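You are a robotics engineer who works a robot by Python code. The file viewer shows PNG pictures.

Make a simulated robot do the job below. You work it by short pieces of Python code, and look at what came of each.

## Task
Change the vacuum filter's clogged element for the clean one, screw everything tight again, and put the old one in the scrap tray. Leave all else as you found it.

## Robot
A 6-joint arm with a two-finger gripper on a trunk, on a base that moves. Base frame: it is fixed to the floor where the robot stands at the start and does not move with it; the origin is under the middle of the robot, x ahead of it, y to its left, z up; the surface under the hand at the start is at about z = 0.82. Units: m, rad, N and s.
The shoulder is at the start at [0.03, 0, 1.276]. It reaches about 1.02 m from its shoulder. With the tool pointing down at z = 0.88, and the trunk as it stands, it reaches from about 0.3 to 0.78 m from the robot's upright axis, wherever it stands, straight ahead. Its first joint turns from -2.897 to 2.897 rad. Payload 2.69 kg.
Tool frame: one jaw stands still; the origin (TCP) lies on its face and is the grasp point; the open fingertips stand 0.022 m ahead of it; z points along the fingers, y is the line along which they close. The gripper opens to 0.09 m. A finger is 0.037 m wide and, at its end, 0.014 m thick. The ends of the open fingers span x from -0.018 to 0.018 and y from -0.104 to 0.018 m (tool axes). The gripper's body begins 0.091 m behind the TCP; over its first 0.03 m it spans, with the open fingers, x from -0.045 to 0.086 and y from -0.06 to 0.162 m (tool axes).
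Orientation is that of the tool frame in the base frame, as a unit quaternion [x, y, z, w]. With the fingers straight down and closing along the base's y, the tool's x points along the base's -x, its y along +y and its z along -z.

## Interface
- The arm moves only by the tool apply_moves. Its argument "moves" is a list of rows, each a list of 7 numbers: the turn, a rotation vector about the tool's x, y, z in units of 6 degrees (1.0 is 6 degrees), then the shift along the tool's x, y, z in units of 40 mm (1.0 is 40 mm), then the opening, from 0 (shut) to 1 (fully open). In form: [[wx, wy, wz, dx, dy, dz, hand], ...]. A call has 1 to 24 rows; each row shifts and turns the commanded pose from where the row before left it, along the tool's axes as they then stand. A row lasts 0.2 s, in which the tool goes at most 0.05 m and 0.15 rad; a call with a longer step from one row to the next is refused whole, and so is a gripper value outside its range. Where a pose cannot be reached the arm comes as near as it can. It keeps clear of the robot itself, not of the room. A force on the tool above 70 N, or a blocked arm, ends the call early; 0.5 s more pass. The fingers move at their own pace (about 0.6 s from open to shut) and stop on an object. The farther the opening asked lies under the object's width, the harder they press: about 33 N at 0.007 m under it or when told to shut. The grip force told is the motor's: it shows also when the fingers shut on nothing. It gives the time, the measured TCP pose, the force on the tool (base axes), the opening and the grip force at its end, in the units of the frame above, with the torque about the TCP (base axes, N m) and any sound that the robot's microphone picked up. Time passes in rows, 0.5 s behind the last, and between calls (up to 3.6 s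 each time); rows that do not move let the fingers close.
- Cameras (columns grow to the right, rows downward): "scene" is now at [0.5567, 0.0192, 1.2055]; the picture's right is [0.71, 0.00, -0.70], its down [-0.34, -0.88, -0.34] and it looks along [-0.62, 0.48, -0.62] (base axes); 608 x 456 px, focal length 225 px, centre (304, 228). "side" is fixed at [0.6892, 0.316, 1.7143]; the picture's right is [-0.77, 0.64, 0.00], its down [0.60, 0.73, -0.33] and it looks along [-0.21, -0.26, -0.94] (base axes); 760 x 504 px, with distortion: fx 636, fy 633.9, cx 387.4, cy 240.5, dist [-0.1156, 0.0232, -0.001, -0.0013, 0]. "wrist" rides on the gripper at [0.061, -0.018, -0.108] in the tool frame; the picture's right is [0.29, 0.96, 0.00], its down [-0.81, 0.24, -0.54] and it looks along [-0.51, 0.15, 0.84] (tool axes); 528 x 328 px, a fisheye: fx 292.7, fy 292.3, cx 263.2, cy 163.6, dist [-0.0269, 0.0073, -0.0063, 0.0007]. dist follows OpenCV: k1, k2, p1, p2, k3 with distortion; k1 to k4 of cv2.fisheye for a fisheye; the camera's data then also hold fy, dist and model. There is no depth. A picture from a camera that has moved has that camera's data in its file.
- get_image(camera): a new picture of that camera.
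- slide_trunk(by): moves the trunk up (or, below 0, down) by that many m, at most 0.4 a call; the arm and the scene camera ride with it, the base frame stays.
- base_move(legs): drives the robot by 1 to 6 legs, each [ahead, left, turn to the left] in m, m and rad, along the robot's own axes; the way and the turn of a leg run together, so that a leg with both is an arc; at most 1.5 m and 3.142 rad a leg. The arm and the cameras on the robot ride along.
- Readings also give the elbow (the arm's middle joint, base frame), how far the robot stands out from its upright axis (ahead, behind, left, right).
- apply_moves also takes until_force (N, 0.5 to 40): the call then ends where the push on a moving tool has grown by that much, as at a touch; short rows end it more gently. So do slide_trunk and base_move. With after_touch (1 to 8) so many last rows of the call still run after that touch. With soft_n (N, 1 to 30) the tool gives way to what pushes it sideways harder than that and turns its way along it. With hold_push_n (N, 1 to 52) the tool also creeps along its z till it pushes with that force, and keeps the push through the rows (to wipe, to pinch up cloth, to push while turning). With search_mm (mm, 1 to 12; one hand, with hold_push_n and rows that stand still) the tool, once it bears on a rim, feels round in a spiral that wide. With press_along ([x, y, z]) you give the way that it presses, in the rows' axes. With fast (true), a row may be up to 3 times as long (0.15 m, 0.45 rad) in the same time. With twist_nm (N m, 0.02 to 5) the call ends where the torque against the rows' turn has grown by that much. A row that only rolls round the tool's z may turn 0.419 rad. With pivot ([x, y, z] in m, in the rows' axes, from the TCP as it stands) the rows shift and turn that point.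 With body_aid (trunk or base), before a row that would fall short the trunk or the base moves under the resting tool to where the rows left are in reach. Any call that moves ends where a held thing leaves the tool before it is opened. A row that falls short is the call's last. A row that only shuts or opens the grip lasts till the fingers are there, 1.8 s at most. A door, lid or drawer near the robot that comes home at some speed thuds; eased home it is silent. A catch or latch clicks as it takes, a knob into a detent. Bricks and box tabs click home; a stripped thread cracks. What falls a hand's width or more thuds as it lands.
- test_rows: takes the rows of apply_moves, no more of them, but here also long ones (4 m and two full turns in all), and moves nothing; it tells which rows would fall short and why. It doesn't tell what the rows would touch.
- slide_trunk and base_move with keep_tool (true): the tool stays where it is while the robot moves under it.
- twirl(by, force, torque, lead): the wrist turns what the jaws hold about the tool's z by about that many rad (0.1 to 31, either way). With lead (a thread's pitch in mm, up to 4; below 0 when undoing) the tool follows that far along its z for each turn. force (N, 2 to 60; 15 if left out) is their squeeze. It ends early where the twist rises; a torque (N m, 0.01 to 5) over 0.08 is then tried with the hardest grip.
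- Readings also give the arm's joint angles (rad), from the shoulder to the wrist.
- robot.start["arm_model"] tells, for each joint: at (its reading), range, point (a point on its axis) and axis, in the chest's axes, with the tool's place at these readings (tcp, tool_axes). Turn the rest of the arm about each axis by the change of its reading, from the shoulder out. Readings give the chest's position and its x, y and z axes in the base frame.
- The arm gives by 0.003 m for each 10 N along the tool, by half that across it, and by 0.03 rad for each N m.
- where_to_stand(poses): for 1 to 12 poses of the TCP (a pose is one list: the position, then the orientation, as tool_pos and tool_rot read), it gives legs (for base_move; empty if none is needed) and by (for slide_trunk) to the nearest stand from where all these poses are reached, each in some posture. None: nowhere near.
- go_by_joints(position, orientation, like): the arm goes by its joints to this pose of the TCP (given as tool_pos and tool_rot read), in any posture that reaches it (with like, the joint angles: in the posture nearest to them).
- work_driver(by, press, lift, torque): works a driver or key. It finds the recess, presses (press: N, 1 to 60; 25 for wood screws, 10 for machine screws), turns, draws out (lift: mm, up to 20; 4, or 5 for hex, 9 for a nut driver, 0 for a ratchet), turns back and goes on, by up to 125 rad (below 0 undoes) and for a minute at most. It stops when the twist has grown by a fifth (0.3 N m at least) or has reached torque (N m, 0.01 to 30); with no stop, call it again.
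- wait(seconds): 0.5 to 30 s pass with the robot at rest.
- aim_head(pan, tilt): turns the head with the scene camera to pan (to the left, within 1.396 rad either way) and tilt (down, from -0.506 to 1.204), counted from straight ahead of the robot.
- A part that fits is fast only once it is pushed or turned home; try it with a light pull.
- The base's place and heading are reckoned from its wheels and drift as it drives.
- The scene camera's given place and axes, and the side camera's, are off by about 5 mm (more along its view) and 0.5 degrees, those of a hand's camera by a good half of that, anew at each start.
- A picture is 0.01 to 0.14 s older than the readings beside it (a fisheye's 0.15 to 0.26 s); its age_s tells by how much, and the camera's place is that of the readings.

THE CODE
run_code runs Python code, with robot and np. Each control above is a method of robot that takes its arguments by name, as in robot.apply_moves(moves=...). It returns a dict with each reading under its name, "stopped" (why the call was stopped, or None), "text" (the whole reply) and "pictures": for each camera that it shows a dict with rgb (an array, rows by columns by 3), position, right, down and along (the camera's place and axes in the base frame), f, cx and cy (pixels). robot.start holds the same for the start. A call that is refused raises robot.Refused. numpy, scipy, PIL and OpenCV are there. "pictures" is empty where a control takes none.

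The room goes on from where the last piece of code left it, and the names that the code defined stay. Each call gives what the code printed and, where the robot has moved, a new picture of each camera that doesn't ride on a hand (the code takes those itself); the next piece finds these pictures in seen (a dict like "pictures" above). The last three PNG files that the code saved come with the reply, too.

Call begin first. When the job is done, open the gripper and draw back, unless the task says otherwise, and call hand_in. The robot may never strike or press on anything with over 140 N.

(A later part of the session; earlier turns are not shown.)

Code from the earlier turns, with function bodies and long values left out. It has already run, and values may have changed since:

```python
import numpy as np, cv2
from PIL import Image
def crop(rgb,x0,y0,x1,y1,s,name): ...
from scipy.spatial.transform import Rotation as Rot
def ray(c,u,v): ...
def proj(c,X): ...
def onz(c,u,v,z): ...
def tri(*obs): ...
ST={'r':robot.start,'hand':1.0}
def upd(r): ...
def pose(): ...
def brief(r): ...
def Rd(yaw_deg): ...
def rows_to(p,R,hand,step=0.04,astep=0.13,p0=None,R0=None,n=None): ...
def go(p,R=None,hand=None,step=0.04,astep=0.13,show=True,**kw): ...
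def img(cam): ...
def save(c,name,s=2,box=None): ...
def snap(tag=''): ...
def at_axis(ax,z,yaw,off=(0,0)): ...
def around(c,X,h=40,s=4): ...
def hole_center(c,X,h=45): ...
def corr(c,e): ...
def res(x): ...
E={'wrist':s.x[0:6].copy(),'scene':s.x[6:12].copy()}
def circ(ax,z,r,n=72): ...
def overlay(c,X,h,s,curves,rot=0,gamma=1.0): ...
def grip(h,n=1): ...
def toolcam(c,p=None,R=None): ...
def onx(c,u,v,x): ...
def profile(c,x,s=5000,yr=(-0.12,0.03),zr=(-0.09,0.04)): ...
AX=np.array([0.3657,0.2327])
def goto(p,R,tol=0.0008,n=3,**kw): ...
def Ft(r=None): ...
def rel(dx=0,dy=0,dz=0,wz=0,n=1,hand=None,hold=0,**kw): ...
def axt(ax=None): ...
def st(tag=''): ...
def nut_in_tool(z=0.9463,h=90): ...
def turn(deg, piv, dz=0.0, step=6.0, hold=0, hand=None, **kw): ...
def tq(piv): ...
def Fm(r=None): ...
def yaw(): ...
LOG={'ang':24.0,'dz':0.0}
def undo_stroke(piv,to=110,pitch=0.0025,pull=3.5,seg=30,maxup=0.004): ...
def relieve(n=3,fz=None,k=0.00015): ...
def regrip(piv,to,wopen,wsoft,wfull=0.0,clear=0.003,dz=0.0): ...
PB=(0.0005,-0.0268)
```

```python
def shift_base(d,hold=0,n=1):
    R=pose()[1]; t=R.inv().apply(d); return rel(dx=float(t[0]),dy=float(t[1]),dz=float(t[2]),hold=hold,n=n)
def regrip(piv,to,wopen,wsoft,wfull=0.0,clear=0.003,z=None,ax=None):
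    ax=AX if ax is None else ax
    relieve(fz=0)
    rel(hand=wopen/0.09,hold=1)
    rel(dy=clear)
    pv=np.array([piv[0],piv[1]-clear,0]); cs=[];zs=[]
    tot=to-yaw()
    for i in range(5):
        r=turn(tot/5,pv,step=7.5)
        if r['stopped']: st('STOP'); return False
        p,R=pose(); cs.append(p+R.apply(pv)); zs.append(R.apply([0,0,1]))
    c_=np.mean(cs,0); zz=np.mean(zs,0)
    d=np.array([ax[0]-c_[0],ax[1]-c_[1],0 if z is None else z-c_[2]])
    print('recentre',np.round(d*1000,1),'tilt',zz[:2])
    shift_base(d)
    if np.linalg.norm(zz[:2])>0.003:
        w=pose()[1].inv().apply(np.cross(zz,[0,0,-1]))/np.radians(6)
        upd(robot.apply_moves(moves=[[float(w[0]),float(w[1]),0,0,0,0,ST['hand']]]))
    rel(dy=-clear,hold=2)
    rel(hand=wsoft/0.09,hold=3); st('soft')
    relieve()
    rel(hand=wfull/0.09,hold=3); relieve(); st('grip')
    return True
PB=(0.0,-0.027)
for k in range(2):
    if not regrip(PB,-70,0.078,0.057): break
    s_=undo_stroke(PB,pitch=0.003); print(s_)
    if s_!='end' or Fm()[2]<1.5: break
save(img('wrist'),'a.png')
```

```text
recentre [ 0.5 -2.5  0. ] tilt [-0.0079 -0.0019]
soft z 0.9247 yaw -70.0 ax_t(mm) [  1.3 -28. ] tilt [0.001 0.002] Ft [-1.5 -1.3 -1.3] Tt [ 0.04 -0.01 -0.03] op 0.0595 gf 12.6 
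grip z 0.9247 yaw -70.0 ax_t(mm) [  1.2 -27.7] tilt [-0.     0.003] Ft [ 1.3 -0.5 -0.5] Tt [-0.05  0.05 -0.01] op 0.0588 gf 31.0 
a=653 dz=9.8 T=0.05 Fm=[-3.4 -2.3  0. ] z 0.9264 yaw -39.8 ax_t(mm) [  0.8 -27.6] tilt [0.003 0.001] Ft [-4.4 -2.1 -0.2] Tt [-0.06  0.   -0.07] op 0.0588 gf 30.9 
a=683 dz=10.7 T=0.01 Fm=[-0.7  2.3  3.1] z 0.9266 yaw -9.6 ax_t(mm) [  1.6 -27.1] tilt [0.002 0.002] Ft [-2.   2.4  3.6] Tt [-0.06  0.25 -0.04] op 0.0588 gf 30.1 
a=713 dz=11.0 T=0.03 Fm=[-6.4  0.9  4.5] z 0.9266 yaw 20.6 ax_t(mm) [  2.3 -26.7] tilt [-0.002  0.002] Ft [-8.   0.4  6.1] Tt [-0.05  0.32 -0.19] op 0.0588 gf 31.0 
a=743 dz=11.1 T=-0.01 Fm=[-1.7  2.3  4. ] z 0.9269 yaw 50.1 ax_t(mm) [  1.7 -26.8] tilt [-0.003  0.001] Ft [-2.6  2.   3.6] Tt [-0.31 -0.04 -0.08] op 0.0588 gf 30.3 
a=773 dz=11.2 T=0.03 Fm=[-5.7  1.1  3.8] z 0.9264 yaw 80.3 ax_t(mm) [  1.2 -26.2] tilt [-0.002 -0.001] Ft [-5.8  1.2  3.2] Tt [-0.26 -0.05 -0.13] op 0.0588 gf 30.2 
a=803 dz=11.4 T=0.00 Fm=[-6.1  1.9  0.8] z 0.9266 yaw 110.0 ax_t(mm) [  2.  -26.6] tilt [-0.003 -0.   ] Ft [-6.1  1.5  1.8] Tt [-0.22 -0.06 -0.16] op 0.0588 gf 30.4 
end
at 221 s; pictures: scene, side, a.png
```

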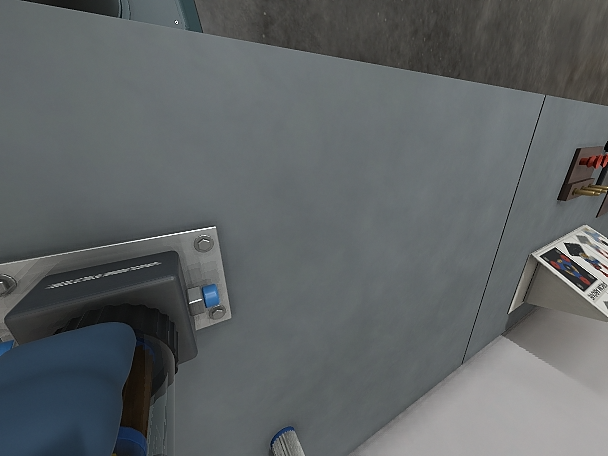

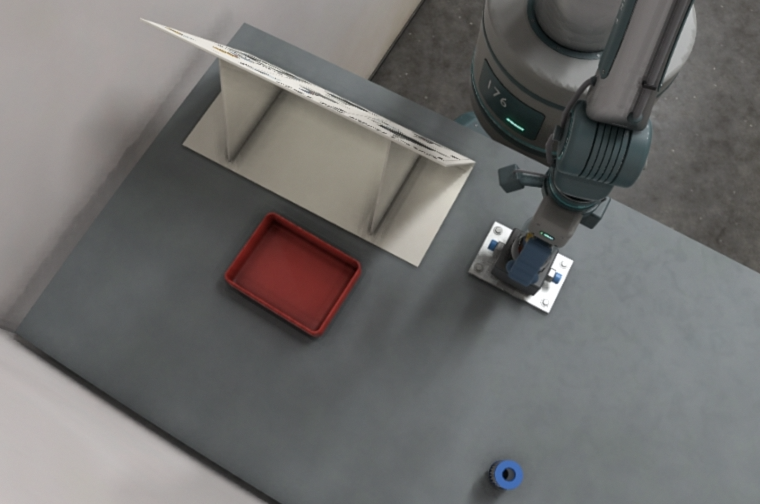

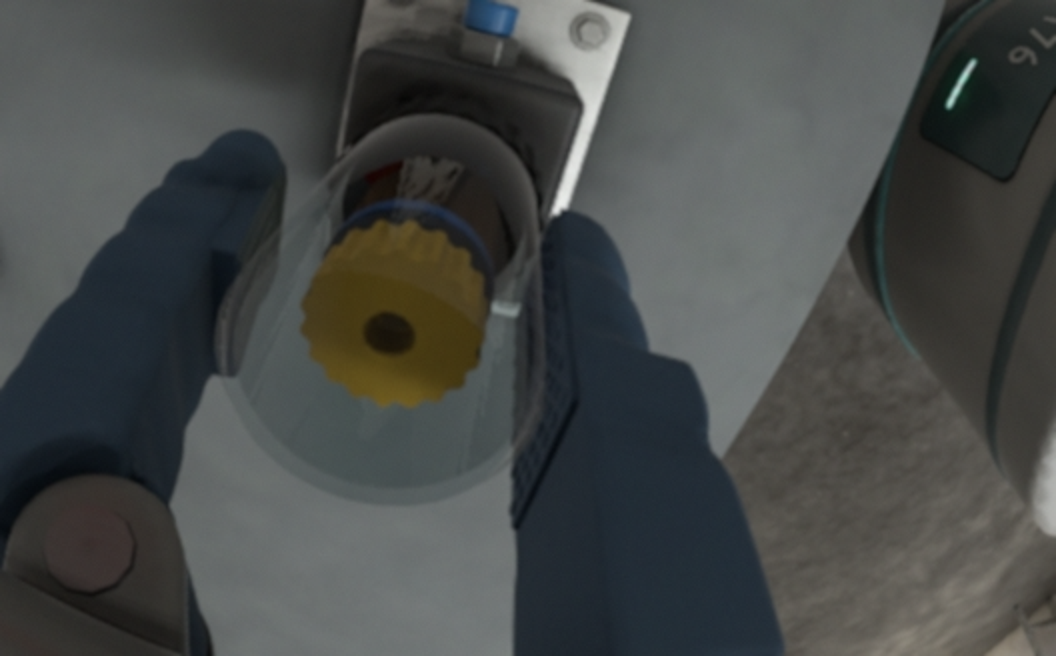

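```python
relieve(); st('rel')
def pulltest(n=5,lim=5):
    for i in range(n):
        rel(dz=-0.001,hold=3); st('pull Fm=%s'%np.round(Fm(),1))
        if Fm()[2]>lim: return False
    return True
free=pulltest(); print(free)
```

```text
rel z 0.9266 yaw 109.5 ax_t(mm) [  2.  -26.7] tilt [-0.003 -0.   ] Ft [2.2 0.6 1.3] Tt [-0.26  0.02  0.05] op 0.0588 gf 30.2 
pull Fm=[ 2.8 -0.3  3.9] z 0.9266 yaw 109.5 ax_t(mm) [  2.  -26.7] tilt [-0.003 -0.   ] Ft [ 3.2 -1.   4.1] Tt [-0.22 -0.01  0.06] op 0.0588 gf 30.6 
pull Fm=[ 2.7 -1.2  6.5] z 0.9266 yaw 109.5 ax_t(mm) [  2.  -26.7] tilt [-0.003 -0.   ] Ft [ 3.6 -1.6  6.4] Tt [-0.25 -0.02  0.03] op 0.0588 gf 31.0 
False
at 225 s; pictures: scene, side
```

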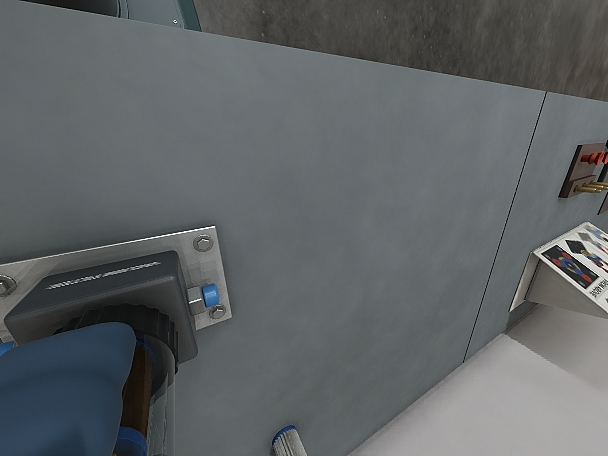

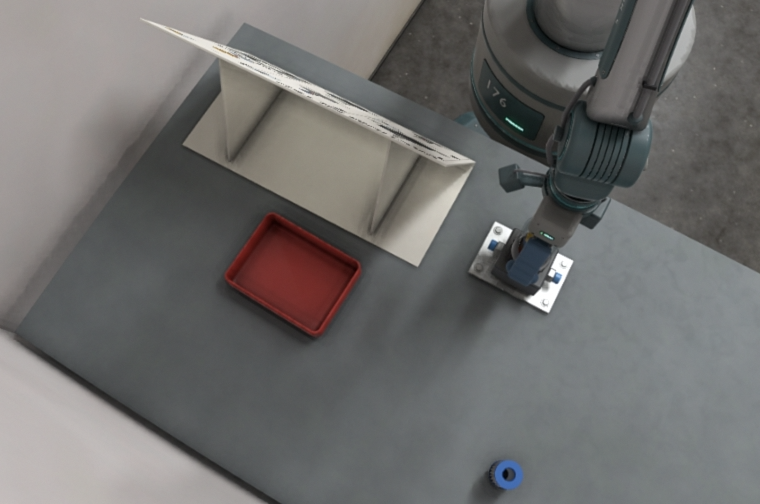

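```python
PB=(0.0005,-0.027)
for k in range(2):
    if not regrip(PB,-70,0.078,0.057): break
    s_=undo_stroke(PB,pitch=0.003); print(s_)
    if s_=='stop': break
    if Fm()[2]<2.0 and pulltest(): print('FREE'); break
save(img('wrist'),'a.png')
```

```text
recentre [-0.8 -0.7  0. ] tilt [ 0.0013 -0.0019]
soft z 0.9278 yaw -70.0 ax_t(mm) [  0.  -26.2] tilt [ 0.    -0.003] Ft [ 1.5 -1.3 -1.4] Tt [-0.05 -0.01  0.03] op 0.0597 gf 11.9 
grip z 0.9284 yaw -70.0 ax_t(mm) [  0.4 -28.7] tilt [ 0.    -0.003] Ft [-2.5  0.2  0.1] Tt [-0.06  0.01  0.  ] op 0.0589 gf 30.7 
a=833 dz=12.4 T=0.06 Fm=[-3.2 -2.1  2.1] z 0.9276 yaw -39.6 ax_t(mm) [ -0.3 -27.2] tilt [ 0.004 -0.001] Ft [-3.1 -1.9  2.2] Tt [-0.12  0.03 -0.03] op 0.0589 gf 30.6 
a=863 dz=12.9 T=0.02 Fm=[ 3.3 -4.3  2.1] z 0.9284 yaw -10.0 ax_t(mm) [  2.1 -27.8] tilt [ 0.006 -0.001] Ft [ 3.5 -4.5  1.5] Tt [-0.09 -0.02  0.11] op 0.0589 gf 30.5 
a=893 dz=13.4 T=0.05 Fm=[ 1.2 -3.9  2.9] z 0.9285 yaw 20.1 ax_t(mm) [  1.1 -27.1] tilt [0.004 0.003] Ft [ 0.1 -4.1  1.8] Tt [-0.03 -0.09  0.05] op 0.0589 gf 31.1 
a=923 dz=13.8 T=-0.05 Fm=[ 1.4 -1.1  6.8] z 0.9287 yaw 49.8 ax_t(mm) [  1.1 -27.4] tilt [0.    0.004] Ft [ 0.6 -1.   6.3] Tt [ 0.01 -0.07 -0.03] op 0.0589 gf 30.2 
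a=953 dz=13.4 T=-0.00 Fm=[-0.2 -2.6  4.4] z 0.9286 yaw 80.2 ax_t(mm) [  0.7 -26.3] tilt [-0.001  0.004] Ft [-0.3 -2.9  4.7] Tt [-0.27 -0.07 -0.01] op 0.0589 gf 30.4 
a=983 dz=13.5 T=-0.09 Fm=[ 0.2 -1.   0.4] z 0.9293 yaw 110.0 ax_t(mm) [ -0.2 -26.5] tilt [-0.005  0.003] Ft [0.7 0.7 0.4] Tt [-0.24 -0.28 -0.07] op 0.0589 gf 30.9 
end
pull Fm=[-0.5 -0.4  3.3] z 0.9293 yaw 110.0 ax_t(mm) [ -0.2 -26.5] tilt [-0.005  0.003] Ft [-0.9 -0.4  3.8] Tt [-0.21 -0.32 -0.05] op 0.0589 gf 30.5 
pull Fm=[-1.  -0.6  6.9] z 0.9293 yaw 110.0 ax_t(mm) [ -0.2 -26.5] tilt [-0.005  0.003] Ft [-1.1 -0.   6.6] Tt [-0.24 -0.33 -0.07] op 0.0589 gf 30.5 
recentre [-0.5 -0.3  0. ] tilt [-0.0001 -0.0022]
soft z 0.9307 yaw -69.9 ax_t(mm) [  2.7 -27.7] tilt [ 0.003 -0.002] Ft [-2.1 -1.1  0.6] Tt [-0.02  0.05 -0.01] op 0.0595 gf 12.7 
grip z 0.9307 yaw -69.9 ax_t(mm) [  2.6 -27.5] tilt [ 0.003 -0.002] Ft [ 0.8 -2.2 -0.6] Tt [-0.01 -0.01  0.05] op 0.0588 gf 30.8 
a=1013 dz=14.4 T=0.02 Fm=[-0.2  3.4  0.7] z 0.9314 yaw -40.1 ax_t(mm) [  1.8 -28.3] tilt [0.004 0.001] Ft [0.2 2.9 0.9] Tt [-0.04 -0.03  0.03] op 0.0588 gf 30.2 
a=1043 dz=15.2 T=0.02 Fm=[-2.   2.   3.9] z 0.9312 yaw -9.5 ax_t(mm) [  1.1 -27.7] tilt [0.002 0.004] Ft [-1.8  2.7  4. ] Tt [-0.05  0.02 -0.03] op 0.0588 gf 30.0 
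a=1073 dz=15.4 T=0.04 Fm=[-3.2  0.8  0.3] z 0.9318 yaw 20.5 ax_t(mm) [  2.4 -26.3] tilt [0.003 0.005] Ft [-4.3 -0.4 -0.1] Tt [-0.01  0.02 -0.08] op 0.0588 gf 30.8 
a=1103 dz=16.3 T=-0.01 Fm=[-2.4  0.1  0.5] z 0.9334 yaw 50.2 ax_t(mm) [  2.3 -26.6] tilt [0.    0.004] Ft [-2.8  0.   0.6] Tt [-0.01 -0.14 -0.09] op 0.0588 gf 30.5 
a=1133 dz=17.1 T=0.01 Fm=[-4.2 -0.1  2.1] z 0.9342 yaw 80.4 ax_t(mm) [ -0.1 -24.9] tilt [-0.001  0.01 ] Ft [-4.6 -0.5  0.8] Tt [-0.   -0.24 -0.11] op 0.0588 gf 30.4 
a=1163 dz=17.7 T=0.02 Fm=[-1.7 -0.   0.5] z 0.9355 yaw 109.6 ax_t(mm) [  1.8 -26.8] tilt [ 0.002 -0.001] Ft [-2.9  0.   0.8] Tt [ 0.02 -0.13 -0.06] op 0.0588 gf 30.4 
end
pull Fm=[-2.3  0.1  1.5] z 0.9358 yaw 109.6 ax_t(mm) [  1.8 -26.8] tilt [-0.001 -0.002] Ft [-2.5 -0.2  2.3] Tt [-0.05 -0.12 -0.07] op 0.0588 gf 30.3 
pull Fm=[-0.4 -0.   0.1] z 0.9368 yaw 109.5 ax_t(mm) [  1.  -26.3] tilt [ 0.002 -0.001] Ft [0.5 0.3 1.1] Tt [-0.05 -0.03 -0.04] op 0.0588 gf 30.1 
pull Fm=[0.1 0.2 0.5] z 0.9379 yaw 109.4 ax_t(mm) [  1.3 -26. ] tilt [ 0.002 -0.004] Ft [-0.  -0.5  0.4] Tt [-0.05 -0.03  0.03] op 0.0588 gf 30.3 
pull Fm=[0.2 0.2 0.6] z 0.9379 yaw 109.4 ax_t(mm) [  1.3 -26. ] tilt [ 0.002 -0.004] Ft [ 0.8 -0.5  1.2] Tt [ 0.    0.02 -0.03] op 0.0588 gf 30.1 
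pull Fm=[ 0.3 -0.2  0.6] z 0.9404 yaw 109.4 ax_t(mm) [ -0.7 -26.1] tilt [ 0.002 -0.004] Ft [-1.3 -0.1  0.1] Tt [ 0.   -0.03 -0.01] op 0.0588 gf 30.1 
FREE
at 293 s; pictures: scene, side, a.png
```

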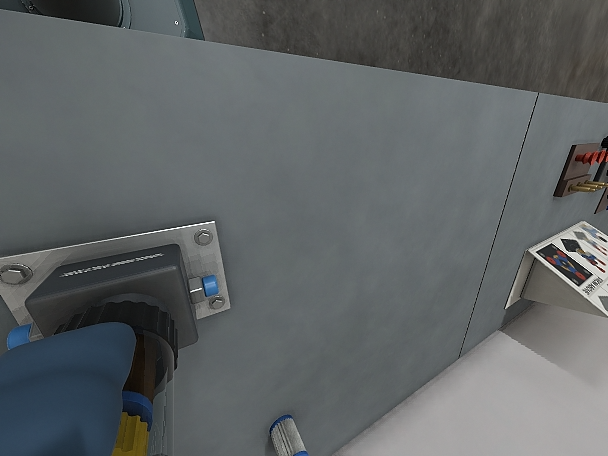

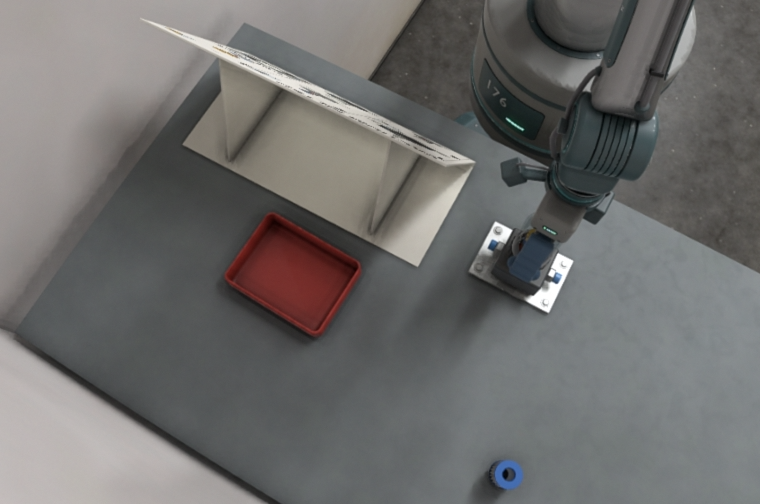

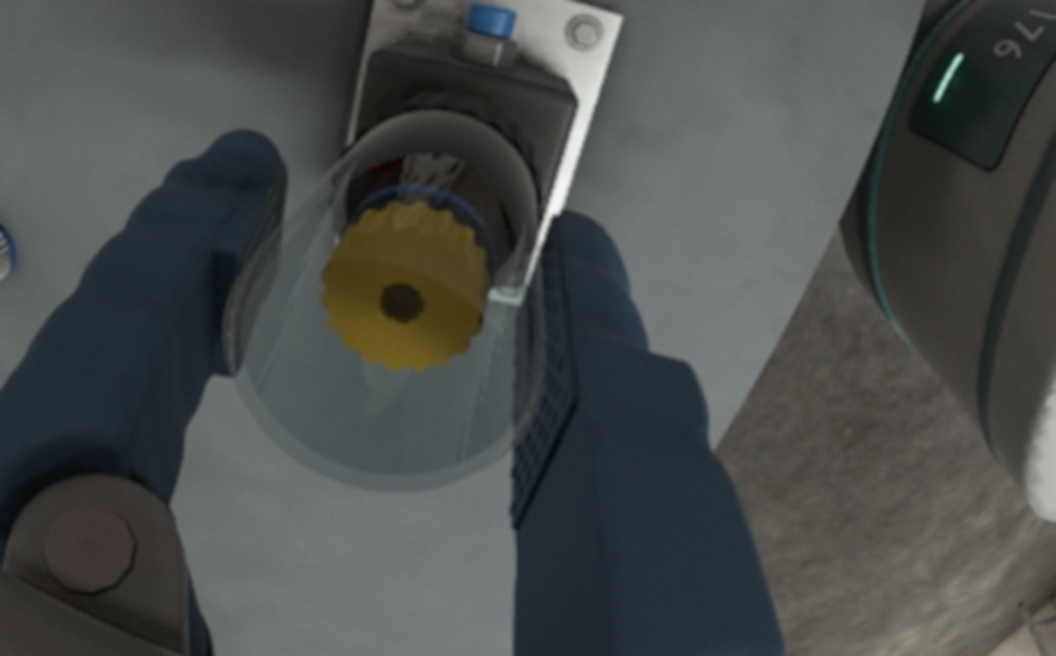

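```python
r=rel(dz=-0.09,n=24,until_force=4); st('lift')
w1=img('wrist'); s1=img('scene'); bowl_cam=toolcam(corr(w1,E['wrist']))
if not r['stopped']:
    r=turn(22-yaw(),PB,step=7); st('turned')
    BOWL=np.array([0.30,0.48])
    p,R=at_axis(BOWL,1.03,22,off=PB); r=go(p,R,step=0.025)
    p,R=at_axis(BOWL,0.90,22,off=PB); r=go(p,R,step=0.025)
save(w1,'a.png'); save(img('wrist'),'b.png')
```

```text
lift z 1.0313 yaw 109.4 ax_t(mm) [ -0.6 -27.3] tilt [ 0.003 -0.002] Ft [-0.2 -0.4  0.8] Tt [-0.05 -0.06 -0.  ] op 0.0588 gf 30.3 
turned z 1.0315 yaw 22.5 ax_t(mm) [  2.1 -26.7] tilt [0.004 0.003] Ft [-0.1  0.8 -0.2] Tt [-0.01 -0.02 -0.04] op 0.0588 gf 30.0 
t 303.9 pos [0.2904, 0.5074, 1.0295] yaw 21.9 z [ 0.0008 -0.0039 -1.    ] F [0.0, 0.4, -1.5] T [0.0, 0.03, 0.03] op 0.0588 gf 30.4 q [-1.098, 0.478, 0.0, 1.611, -0.003, 1.052, 0.717]  
t 305.6 pos [0.2915, 0.5038, 0.8988] yaw 21.9 z [ 0.0023 -0.0016 -1.    ] F [1.0, 0.8, -0.5] T [0.01, -0.02, -0.01] op 0.0588 gf 30.9 q [-1.094, 0.639, 0.0, 1.731, -0.003, 0.768, 0.712]
at 306 s; pictures: scene, side, a.png, b.png
```

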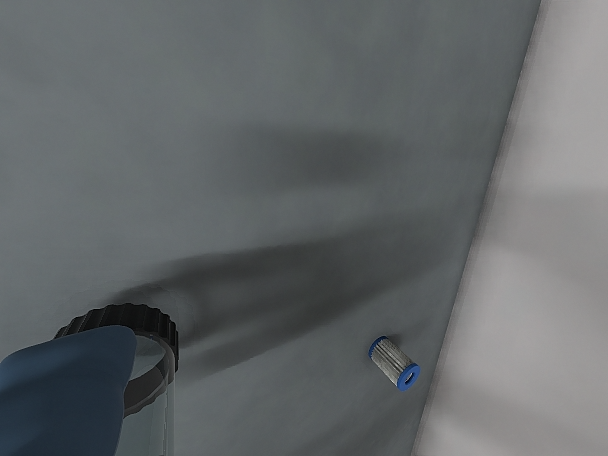

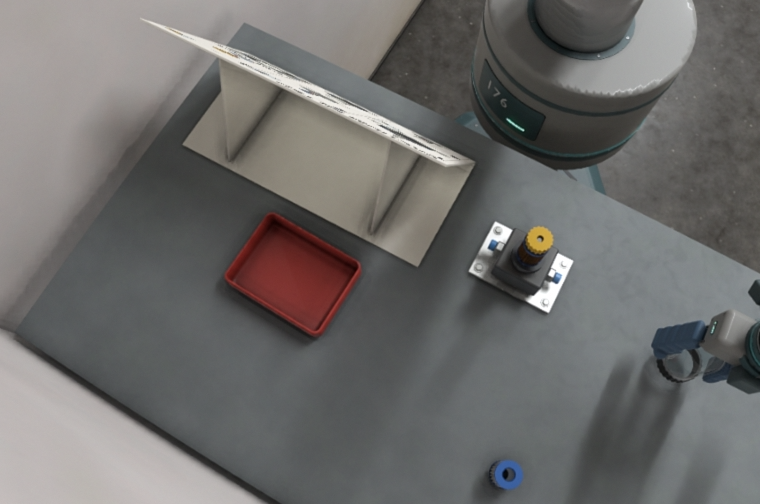

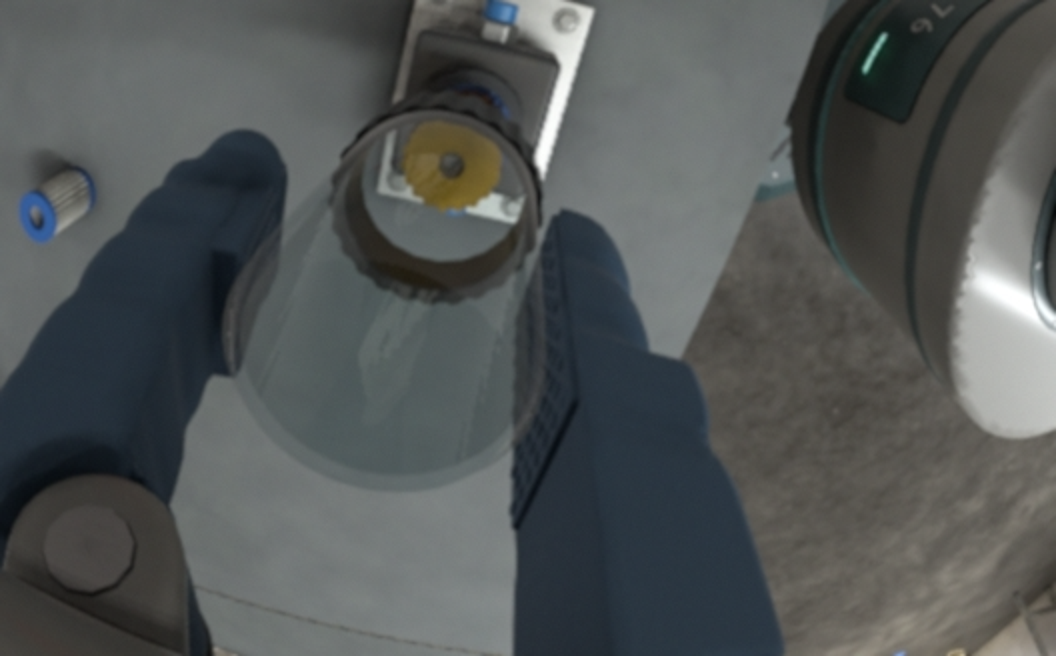

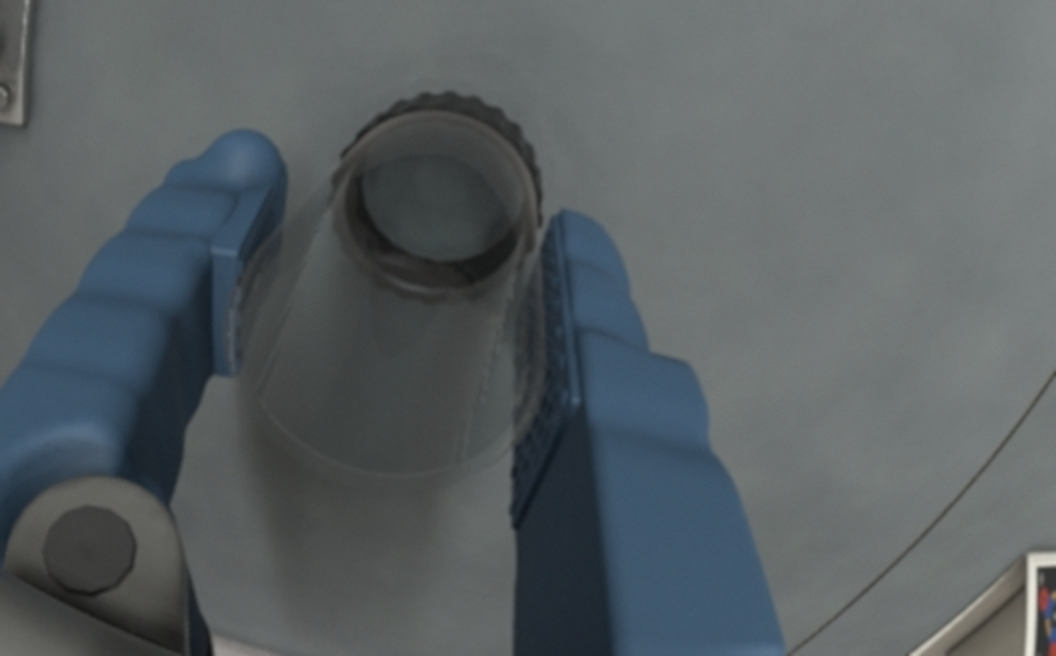

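```python
r=rel(dz=0.018,n=6); st('near')
r=rel(dz=0.02,n=20,until_force=2.5); st('touch'); 
r=rel(hold=3); print(Fm())
for i in range(4):
    if Fm()[2]<-4: rel(dz=-0.0006,hold=3); st('ease')
bowl_place=pose(); bowl_img=img('wrist')
if Fm()[2]<-0.5:
    rel(hand=0.064/0.09,hold=2); st('open')
    rel(hand=0.08/0.09,hold=1); rel(dy=0.004); 
    w=img('wrist')
    r=rel(dz=-0.12,n=8); st('up')
    save(w,'a.png'); save(img('wrist'),'b.png')
```

```text
near z 0.8813 yaw 21.9 ax_t(mm) [  30.5 -279.1] tilt [ 0.001 -0.004] Ft [-1.2 -0.6  1. ] Tt [ 0.01  0.02 -0.01] op 0.0588 gf 30.4 
touch z 0.8772 yaw 21.9 ax_t(mm) [  32.7 -279.6] tilt [ 0.002 -0.002] Ft [ 0.1 -0.6  0.6] Tt [-0.03  0.01  0.  ] op 0.0588 gf 30.5 stopped in row 6: the force on the tool changed by as much as was asked; the commanded pose now lies on the row's line, as far along as the tool got
[-0.1211  0.1127 -0.1501]
at 310 s; pictures: scene, side
```

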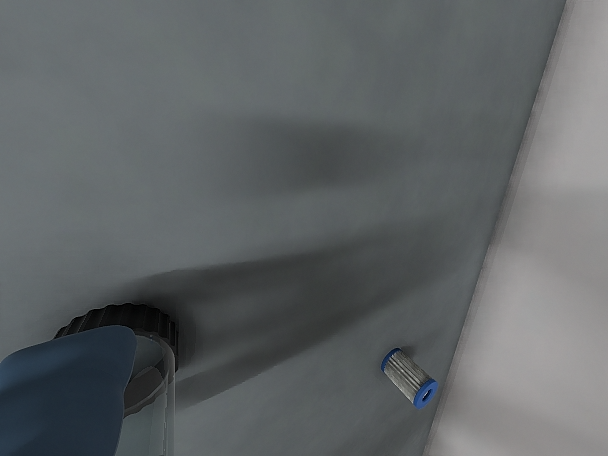

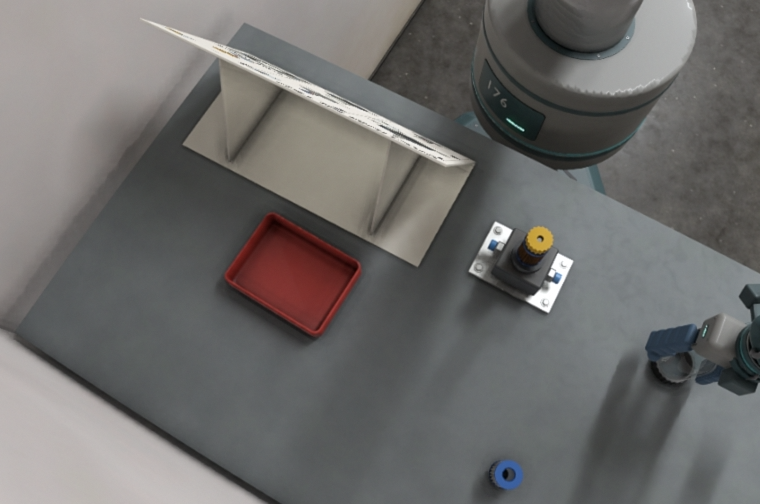

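```python
def settle(target=-2.0,n=8,d=0.0005):
    for i in range(n):
        if Fm()[2]<target: return True
        rel(dz=d,hold=3); st('settle Fm=%s'%np.round(Fm(),1))
    return Fm()[2]<target
if settle():
    bowl_place=pose(); bowl_img=img('wrist')
    rel(hand=0.064/0.09,hold=2); st('open')
    rel(hand=0.08/0.09,hold=1); rel(dy=0.004); 
    w=img('wrist')
    r=rel(dz=-0.12,n=8); st('up')
    save(w,'a.png'); save(img('wrist'),'b.png'); print(bowl_place[0])
```

```text
settle Fm=[-0.6  0.  -0.7] z 0.8765 yaw 21.9 ax_t(mm) [  32.  -279.5] tilt [ 0.002 -0.002] Ft [ 0.2  1.1 -1.6] Tt [-0.05 -0.01 -0.04] op 0.0588 gf 30.3 
settle Fm=[-0.8 -0.6 -1.1] z 0.8770 yaw 21.9 ax_t(mm) [  30.1 -280.4] tilt [ 0.002 -0.002] Ft [ 0.2 -0.5 -1.7] Tt [ 0.01 -0.06  0.  ] op 0.0588 gf 30.6 
settle Fm=[ 0.2  0.7 -3.7] z 0.8770 yaw 22.0 ax_t(mm) [  30.7 -280.2] tilt [0.002 0.   ] Ft [ 0.1  0.5 -4.4] Tt [-0.08  0.06  0.01] op 0.0588 gf 30.4 
open z 0.8766 yaw 22.0 ax_t(mm) [  31.  -280.2] tilt [ 0.002 -0.002] Ft [ 0.5  0.1 -0. ] Tt [-0.01 -0.05  0.02] op 0.0636 gf 0.1 
up z 0.9947 yaw 22.1 ax_t(mm) [  30.4 -283.5] tilt [ 0.001 -0.004] Ft [-0.2 -0.2  0.4] Tt [-0.01 -0.01  0.03] op 0.0796 gf 0.1 
[0.2891 0.504  0.877 ]
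at 318 s; pictures: scene, side, a.png, b.png
```

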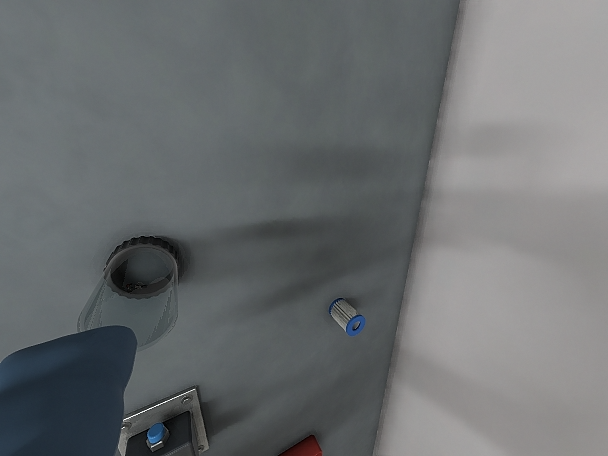

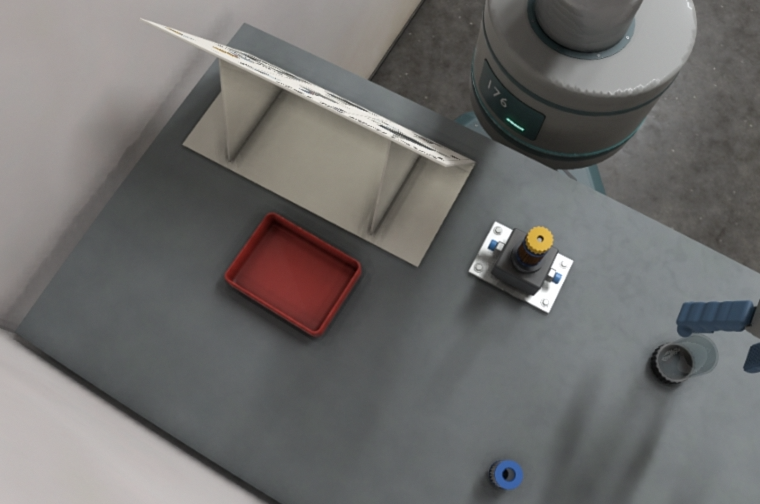

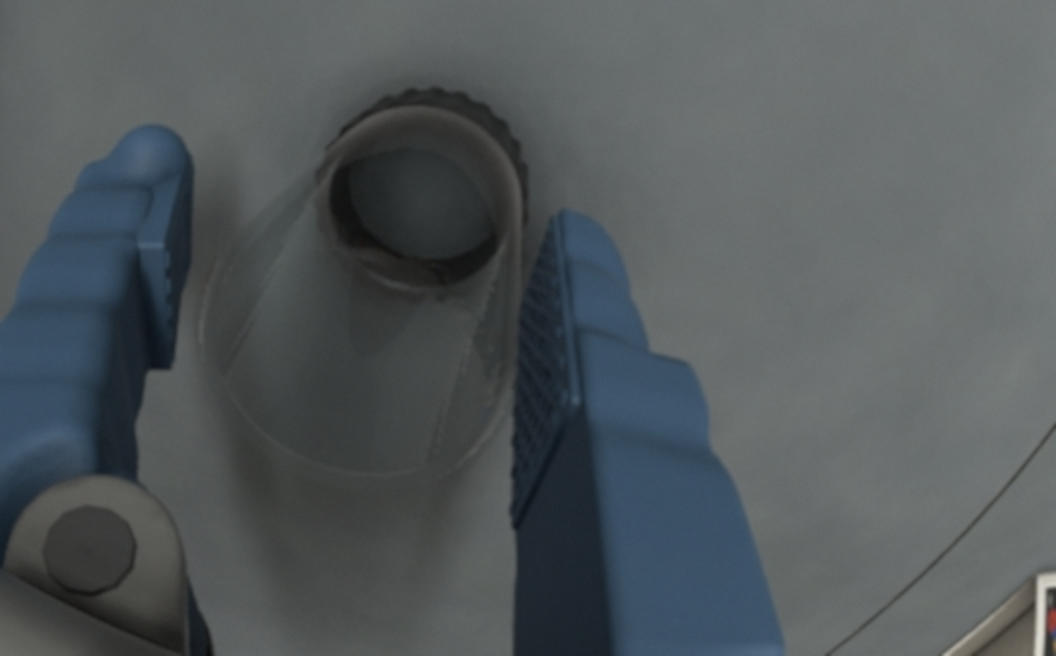

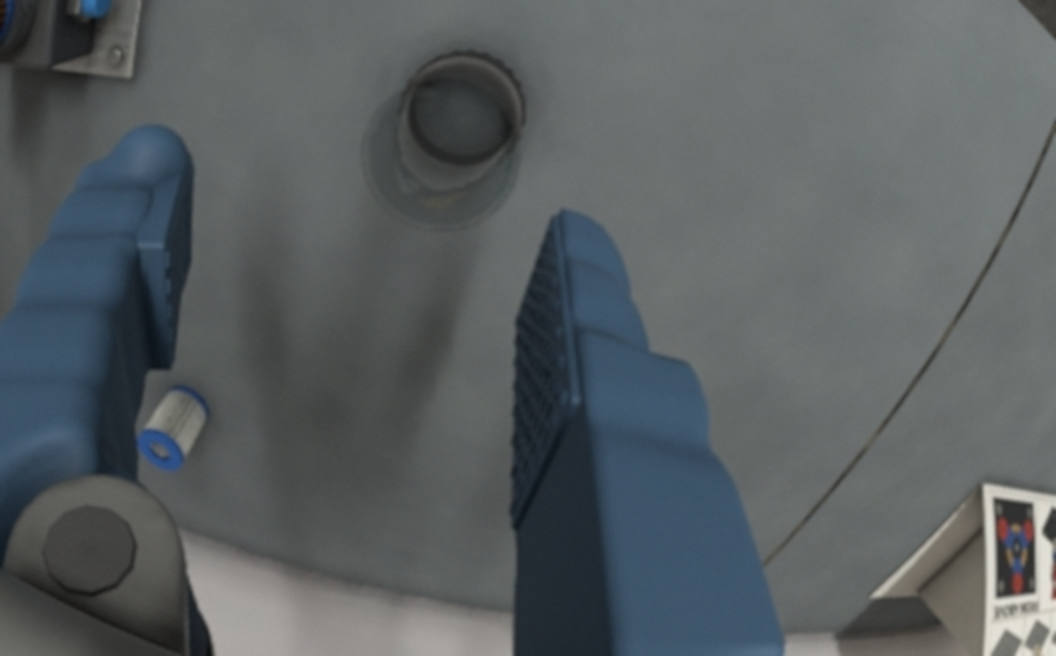

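```python
r=go([0.45,0.42,1.08],Rd(30),hand=0.034/0.09)
r=go([0.62,0.304,1.08],Rd(40))
r=upd(robot.aim_head(pan=1.1,tilt=0.0))
r=go([0.62,0.304,0.86],Rd(40))
r=rel(dz=0.03,n=20,until_force=2.5); st('touch'); r=rel(hold=3); settle(-2.0)
print(ST['r']['ft_torque'],Ft())
v=snap('side2')
r=rel(dz=-0.02,n=2)
c=corr(v['scene'],E['scene'])
Image.fromarray(overlay(c,[*AX,0.905],90,6,[circ(AX,0.9463,0.017),circ(AX,0.9343,0.017),circ(AX,0.932,0.018),circ(AX,0.88,0.018),circ(AX,0.88,0.024),circ(AX,0.868,0.024)],rot=-1,gamma=0.7)).save('a.png')
Image.fromarray(overlay(c,[*AX,0.905],90,6,[],rot=-1,gamma=0.6)).save('b.png')
```

```text
t 319.2 pos [0.4503, 0.4184, 1.0788] yaw 29.5 z [-0.001   0.0039 -1.    ] F [0.0, -0.2, 0.2] T [-0.02, 0.02, 0.03] op 0.0342 gf 0.0 q [-0.782, 0.49, 0.0, 1.45, 0.003, 1.196, 0.264]  
t 320.9 pos [0.62, 0.3072, 1.0821] yaw 40.5 z [-0.0007  0.0019 -1.    ] F [-0.6, 0.1, 0.3] T [0.0, -0.01, 0.04] op 0.0342 gf 0.1 q [-0.48, 0.681, 0.0, 1.119, 0.0, 1.339, -0.227]  
t 324.6 pos [0.621, 0.3011, 0.86] yaw 39.9 z [-0.0031 -0.0032 -1.    ] F [0.8, -0.3, 0.7] T [0.0, -0.01, 0.0] op 0.0342 gf 0.0 q [-0.473, 0.895, 0.0, 1.342, -0.003, 0.902, -0.22]  
touch z 0.8423 yaw 39.9 ax_t(mm) [241.9 108.9] tilt [ 0.001 -0.002] Ft [ 1.4 -1.1 -2.6] Tt [-0.03  0.    0.02] op 0.0342 gf 0.1 stopped in row 15: the force on the tool changed by as much as was asked; the commanded pose now lies on the row's line, as far along as the tool got
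settle Fm=[ 1.4 -0.5 -2. ] z 0.8423 yaw 39.8 ax_t(mm) [242.1 108.5] tilt [ 0.001 -0.004] Ft [ 1.3 -0.9 -1.7] Tt [0.04 0.01 0.01] op 0.0342 gf 0.1 
[-0.04, -0.02, -0.01] (array([ 1.2693, -0.9034, -1.6949]), array([0.0435, 0.0103, 0.01  ]))
at 331 s; pictures: scene, side, a.png, b.png
```

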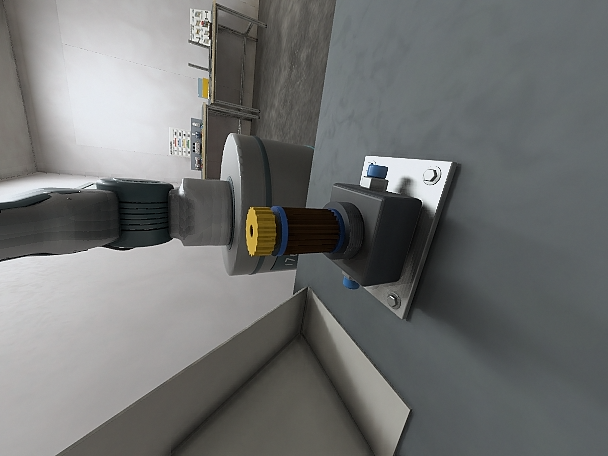

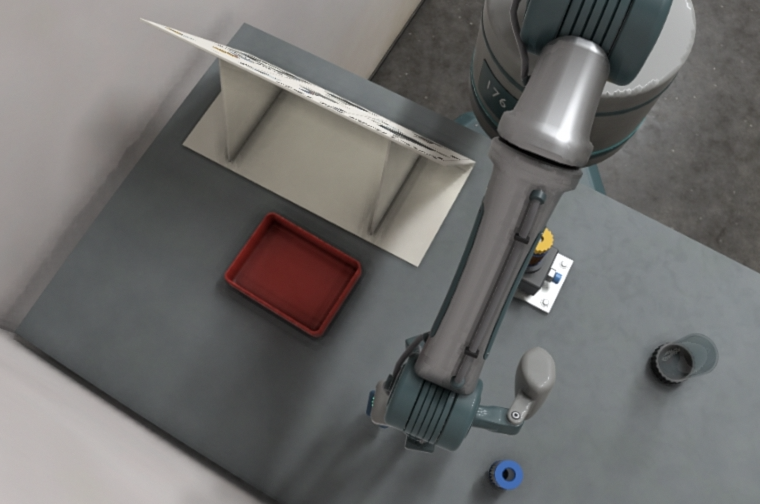

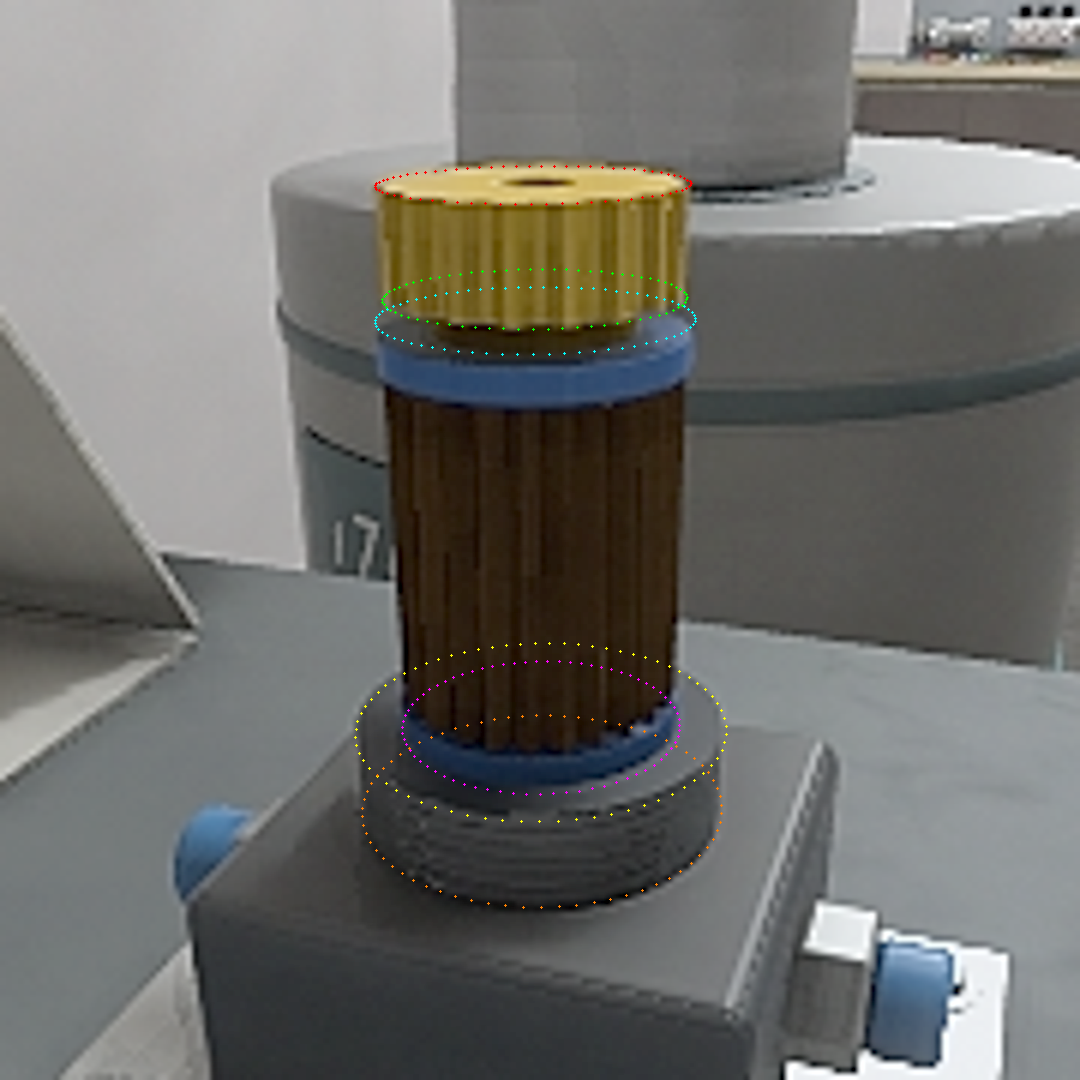

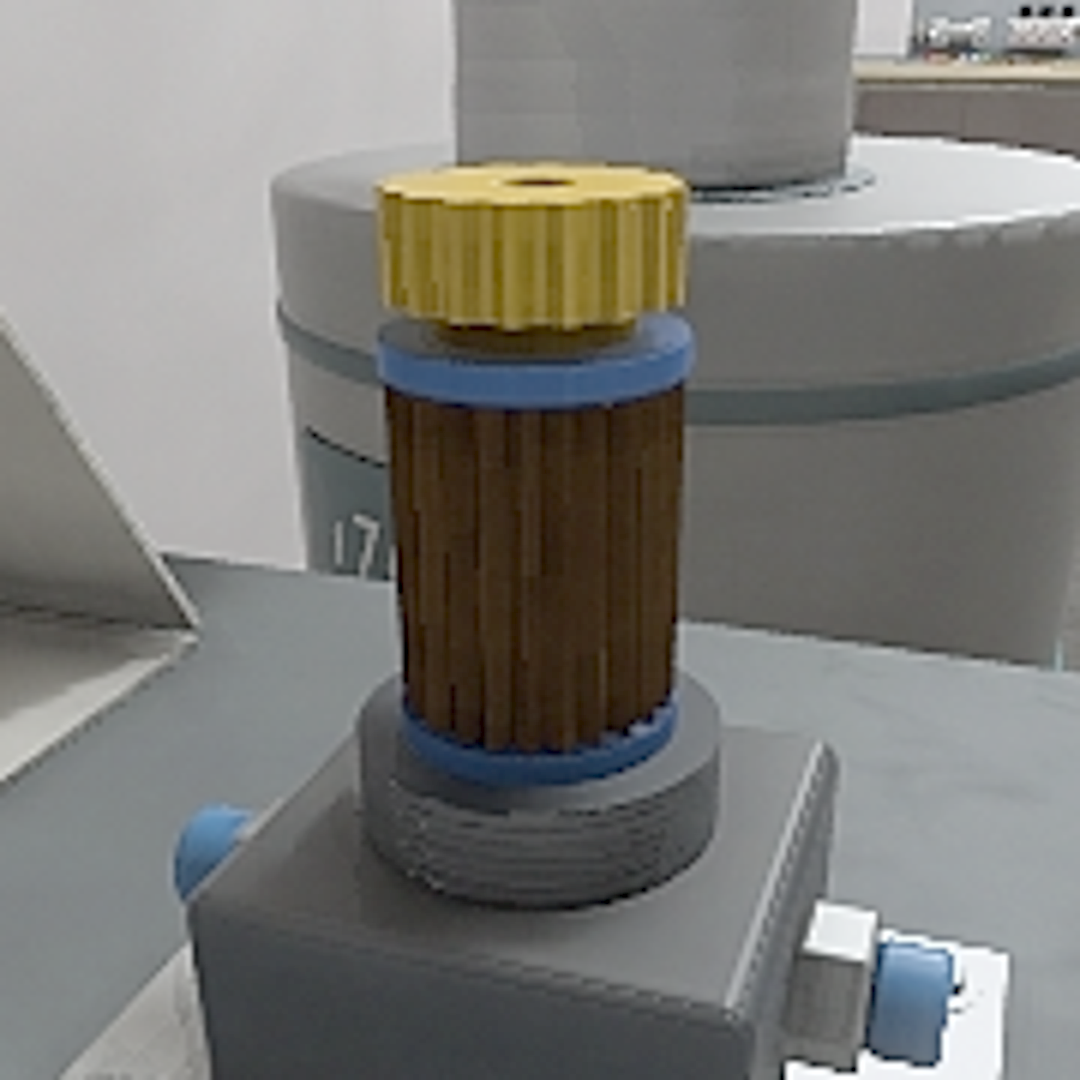

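```python
r=go([0.62,0.304,1.08],Rd(40))
r=upd(robot.aim_head(pan=-0.5,tilt=0.35))
PN=(0.0,-0.017)
p,R=at_axis(AX,1.08,22,off=(0,-0.021)); r=go(p,R,hand=0.052/0.09)
p,R=at_axis(AX,0.985,22,off=(0,-0.021)); r=go(p,R,step=0.02)
def level_and_center(ax,pv,z,span=40):
    # swing a little about the pivot to average the readings, then correct
    pv=np.array([pv[0],pv[1],0.]); cs=[];zs=[]
    for d in (span/2,-span/2,-span/2,span/2):
        turn(d,pv,step=7.5); p,R=pose(); cs.append(p+R.apply(pv)); zs.append(R.apply([0,0,1]))
    c_=np.mean(cs,0); zz=np.mean(zs,0)
    d=np.array([ax[0]-c_[0],ax[1]-c_[1],z-c_[2]]); print('centre corr',np.round(d*1000,1),'tilt',zz[:2])
    shift_base(d)
    w=pose()[1].inv().apply(np.cross(zz,[0,0,-1]))/np.radians(6)
    upd(robot.apply_moves(moves=[[float(w[0]),float(w[1]),0,0,0,0,ST['hand']]]))
level_and_center(AX,(0,-0.021),0.985); st('above')
print(nut_in_tool())
r=rel(dz=0.0295,n=15,until_force=3); st('down')
print(nut_in_tool())
save(img('wrist'),'a.png')
```

```text
t 332.8 pos [0.6214, 0.3064, 1.078] yaw 39.8 z [-0.0039  0.005  -1.    ] F [0.4, 0.6, 0.2] T [-0.01, 0.03, 0.0] op 0.0342 gf 0.1 q [-0.475, 0.689, 0.0, 1.114, 0.005, 1.339, -0.222]  
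t 336.7 pos [0.3579, 0.2485, 1.0812] yaw 22.0 z [ 0.011   0.0062 -0.9999] F [0.2, 0.3, 0.3] T [0.02, 0.0, 0.02] op 0.0525 gf 0.1 q [-0.651, 0.07, 0.0, 2.049, -0.005, 1.011, 0.269]  
t 338.1 pos [0.3541, 0.2529, 0.9846] yaw 21.9 z [-0.0044 -0.009  -1.    ] F [-0.3, 0.7, 0.1] T [0.0, 0.01, 0.02] op 0.0525 gf 0.1 q [-0.663, 0.209, 0.0, 2.168, -0.005, 0.771, 0.283]  
centre corr [ 1.8 -0.5 -0.1] tilt [-0.0071 -0.0058]
above z 0.9832 yaw 22.0 ax_t(mm) [ -0.  -21.3] tilt [-0.004  0.001] Ft [-0.1  0.6 -0.1] Tt [-0.01 -0.   -0.04] op 0.0525 gf 0.1 
(array([0.3649, 0.2333, 0.9463]), array([ 0.0004, -0.0205,  0.0368]))
down z 0.9557 yaw 22.0 ax_t(mm) [  0.9 -20.3] tilt [-0.004  0.001] Ft [0.7 0.4 0.2] Tt [-0.    0.01  0.02] op 0.0525 gf 0.1 
(array([0.3648, 0.2312, 0.9463]), array([ 0.0023, -0.0214,  0.0093]))
at 347 s; pictures: scene, side, a.png
```

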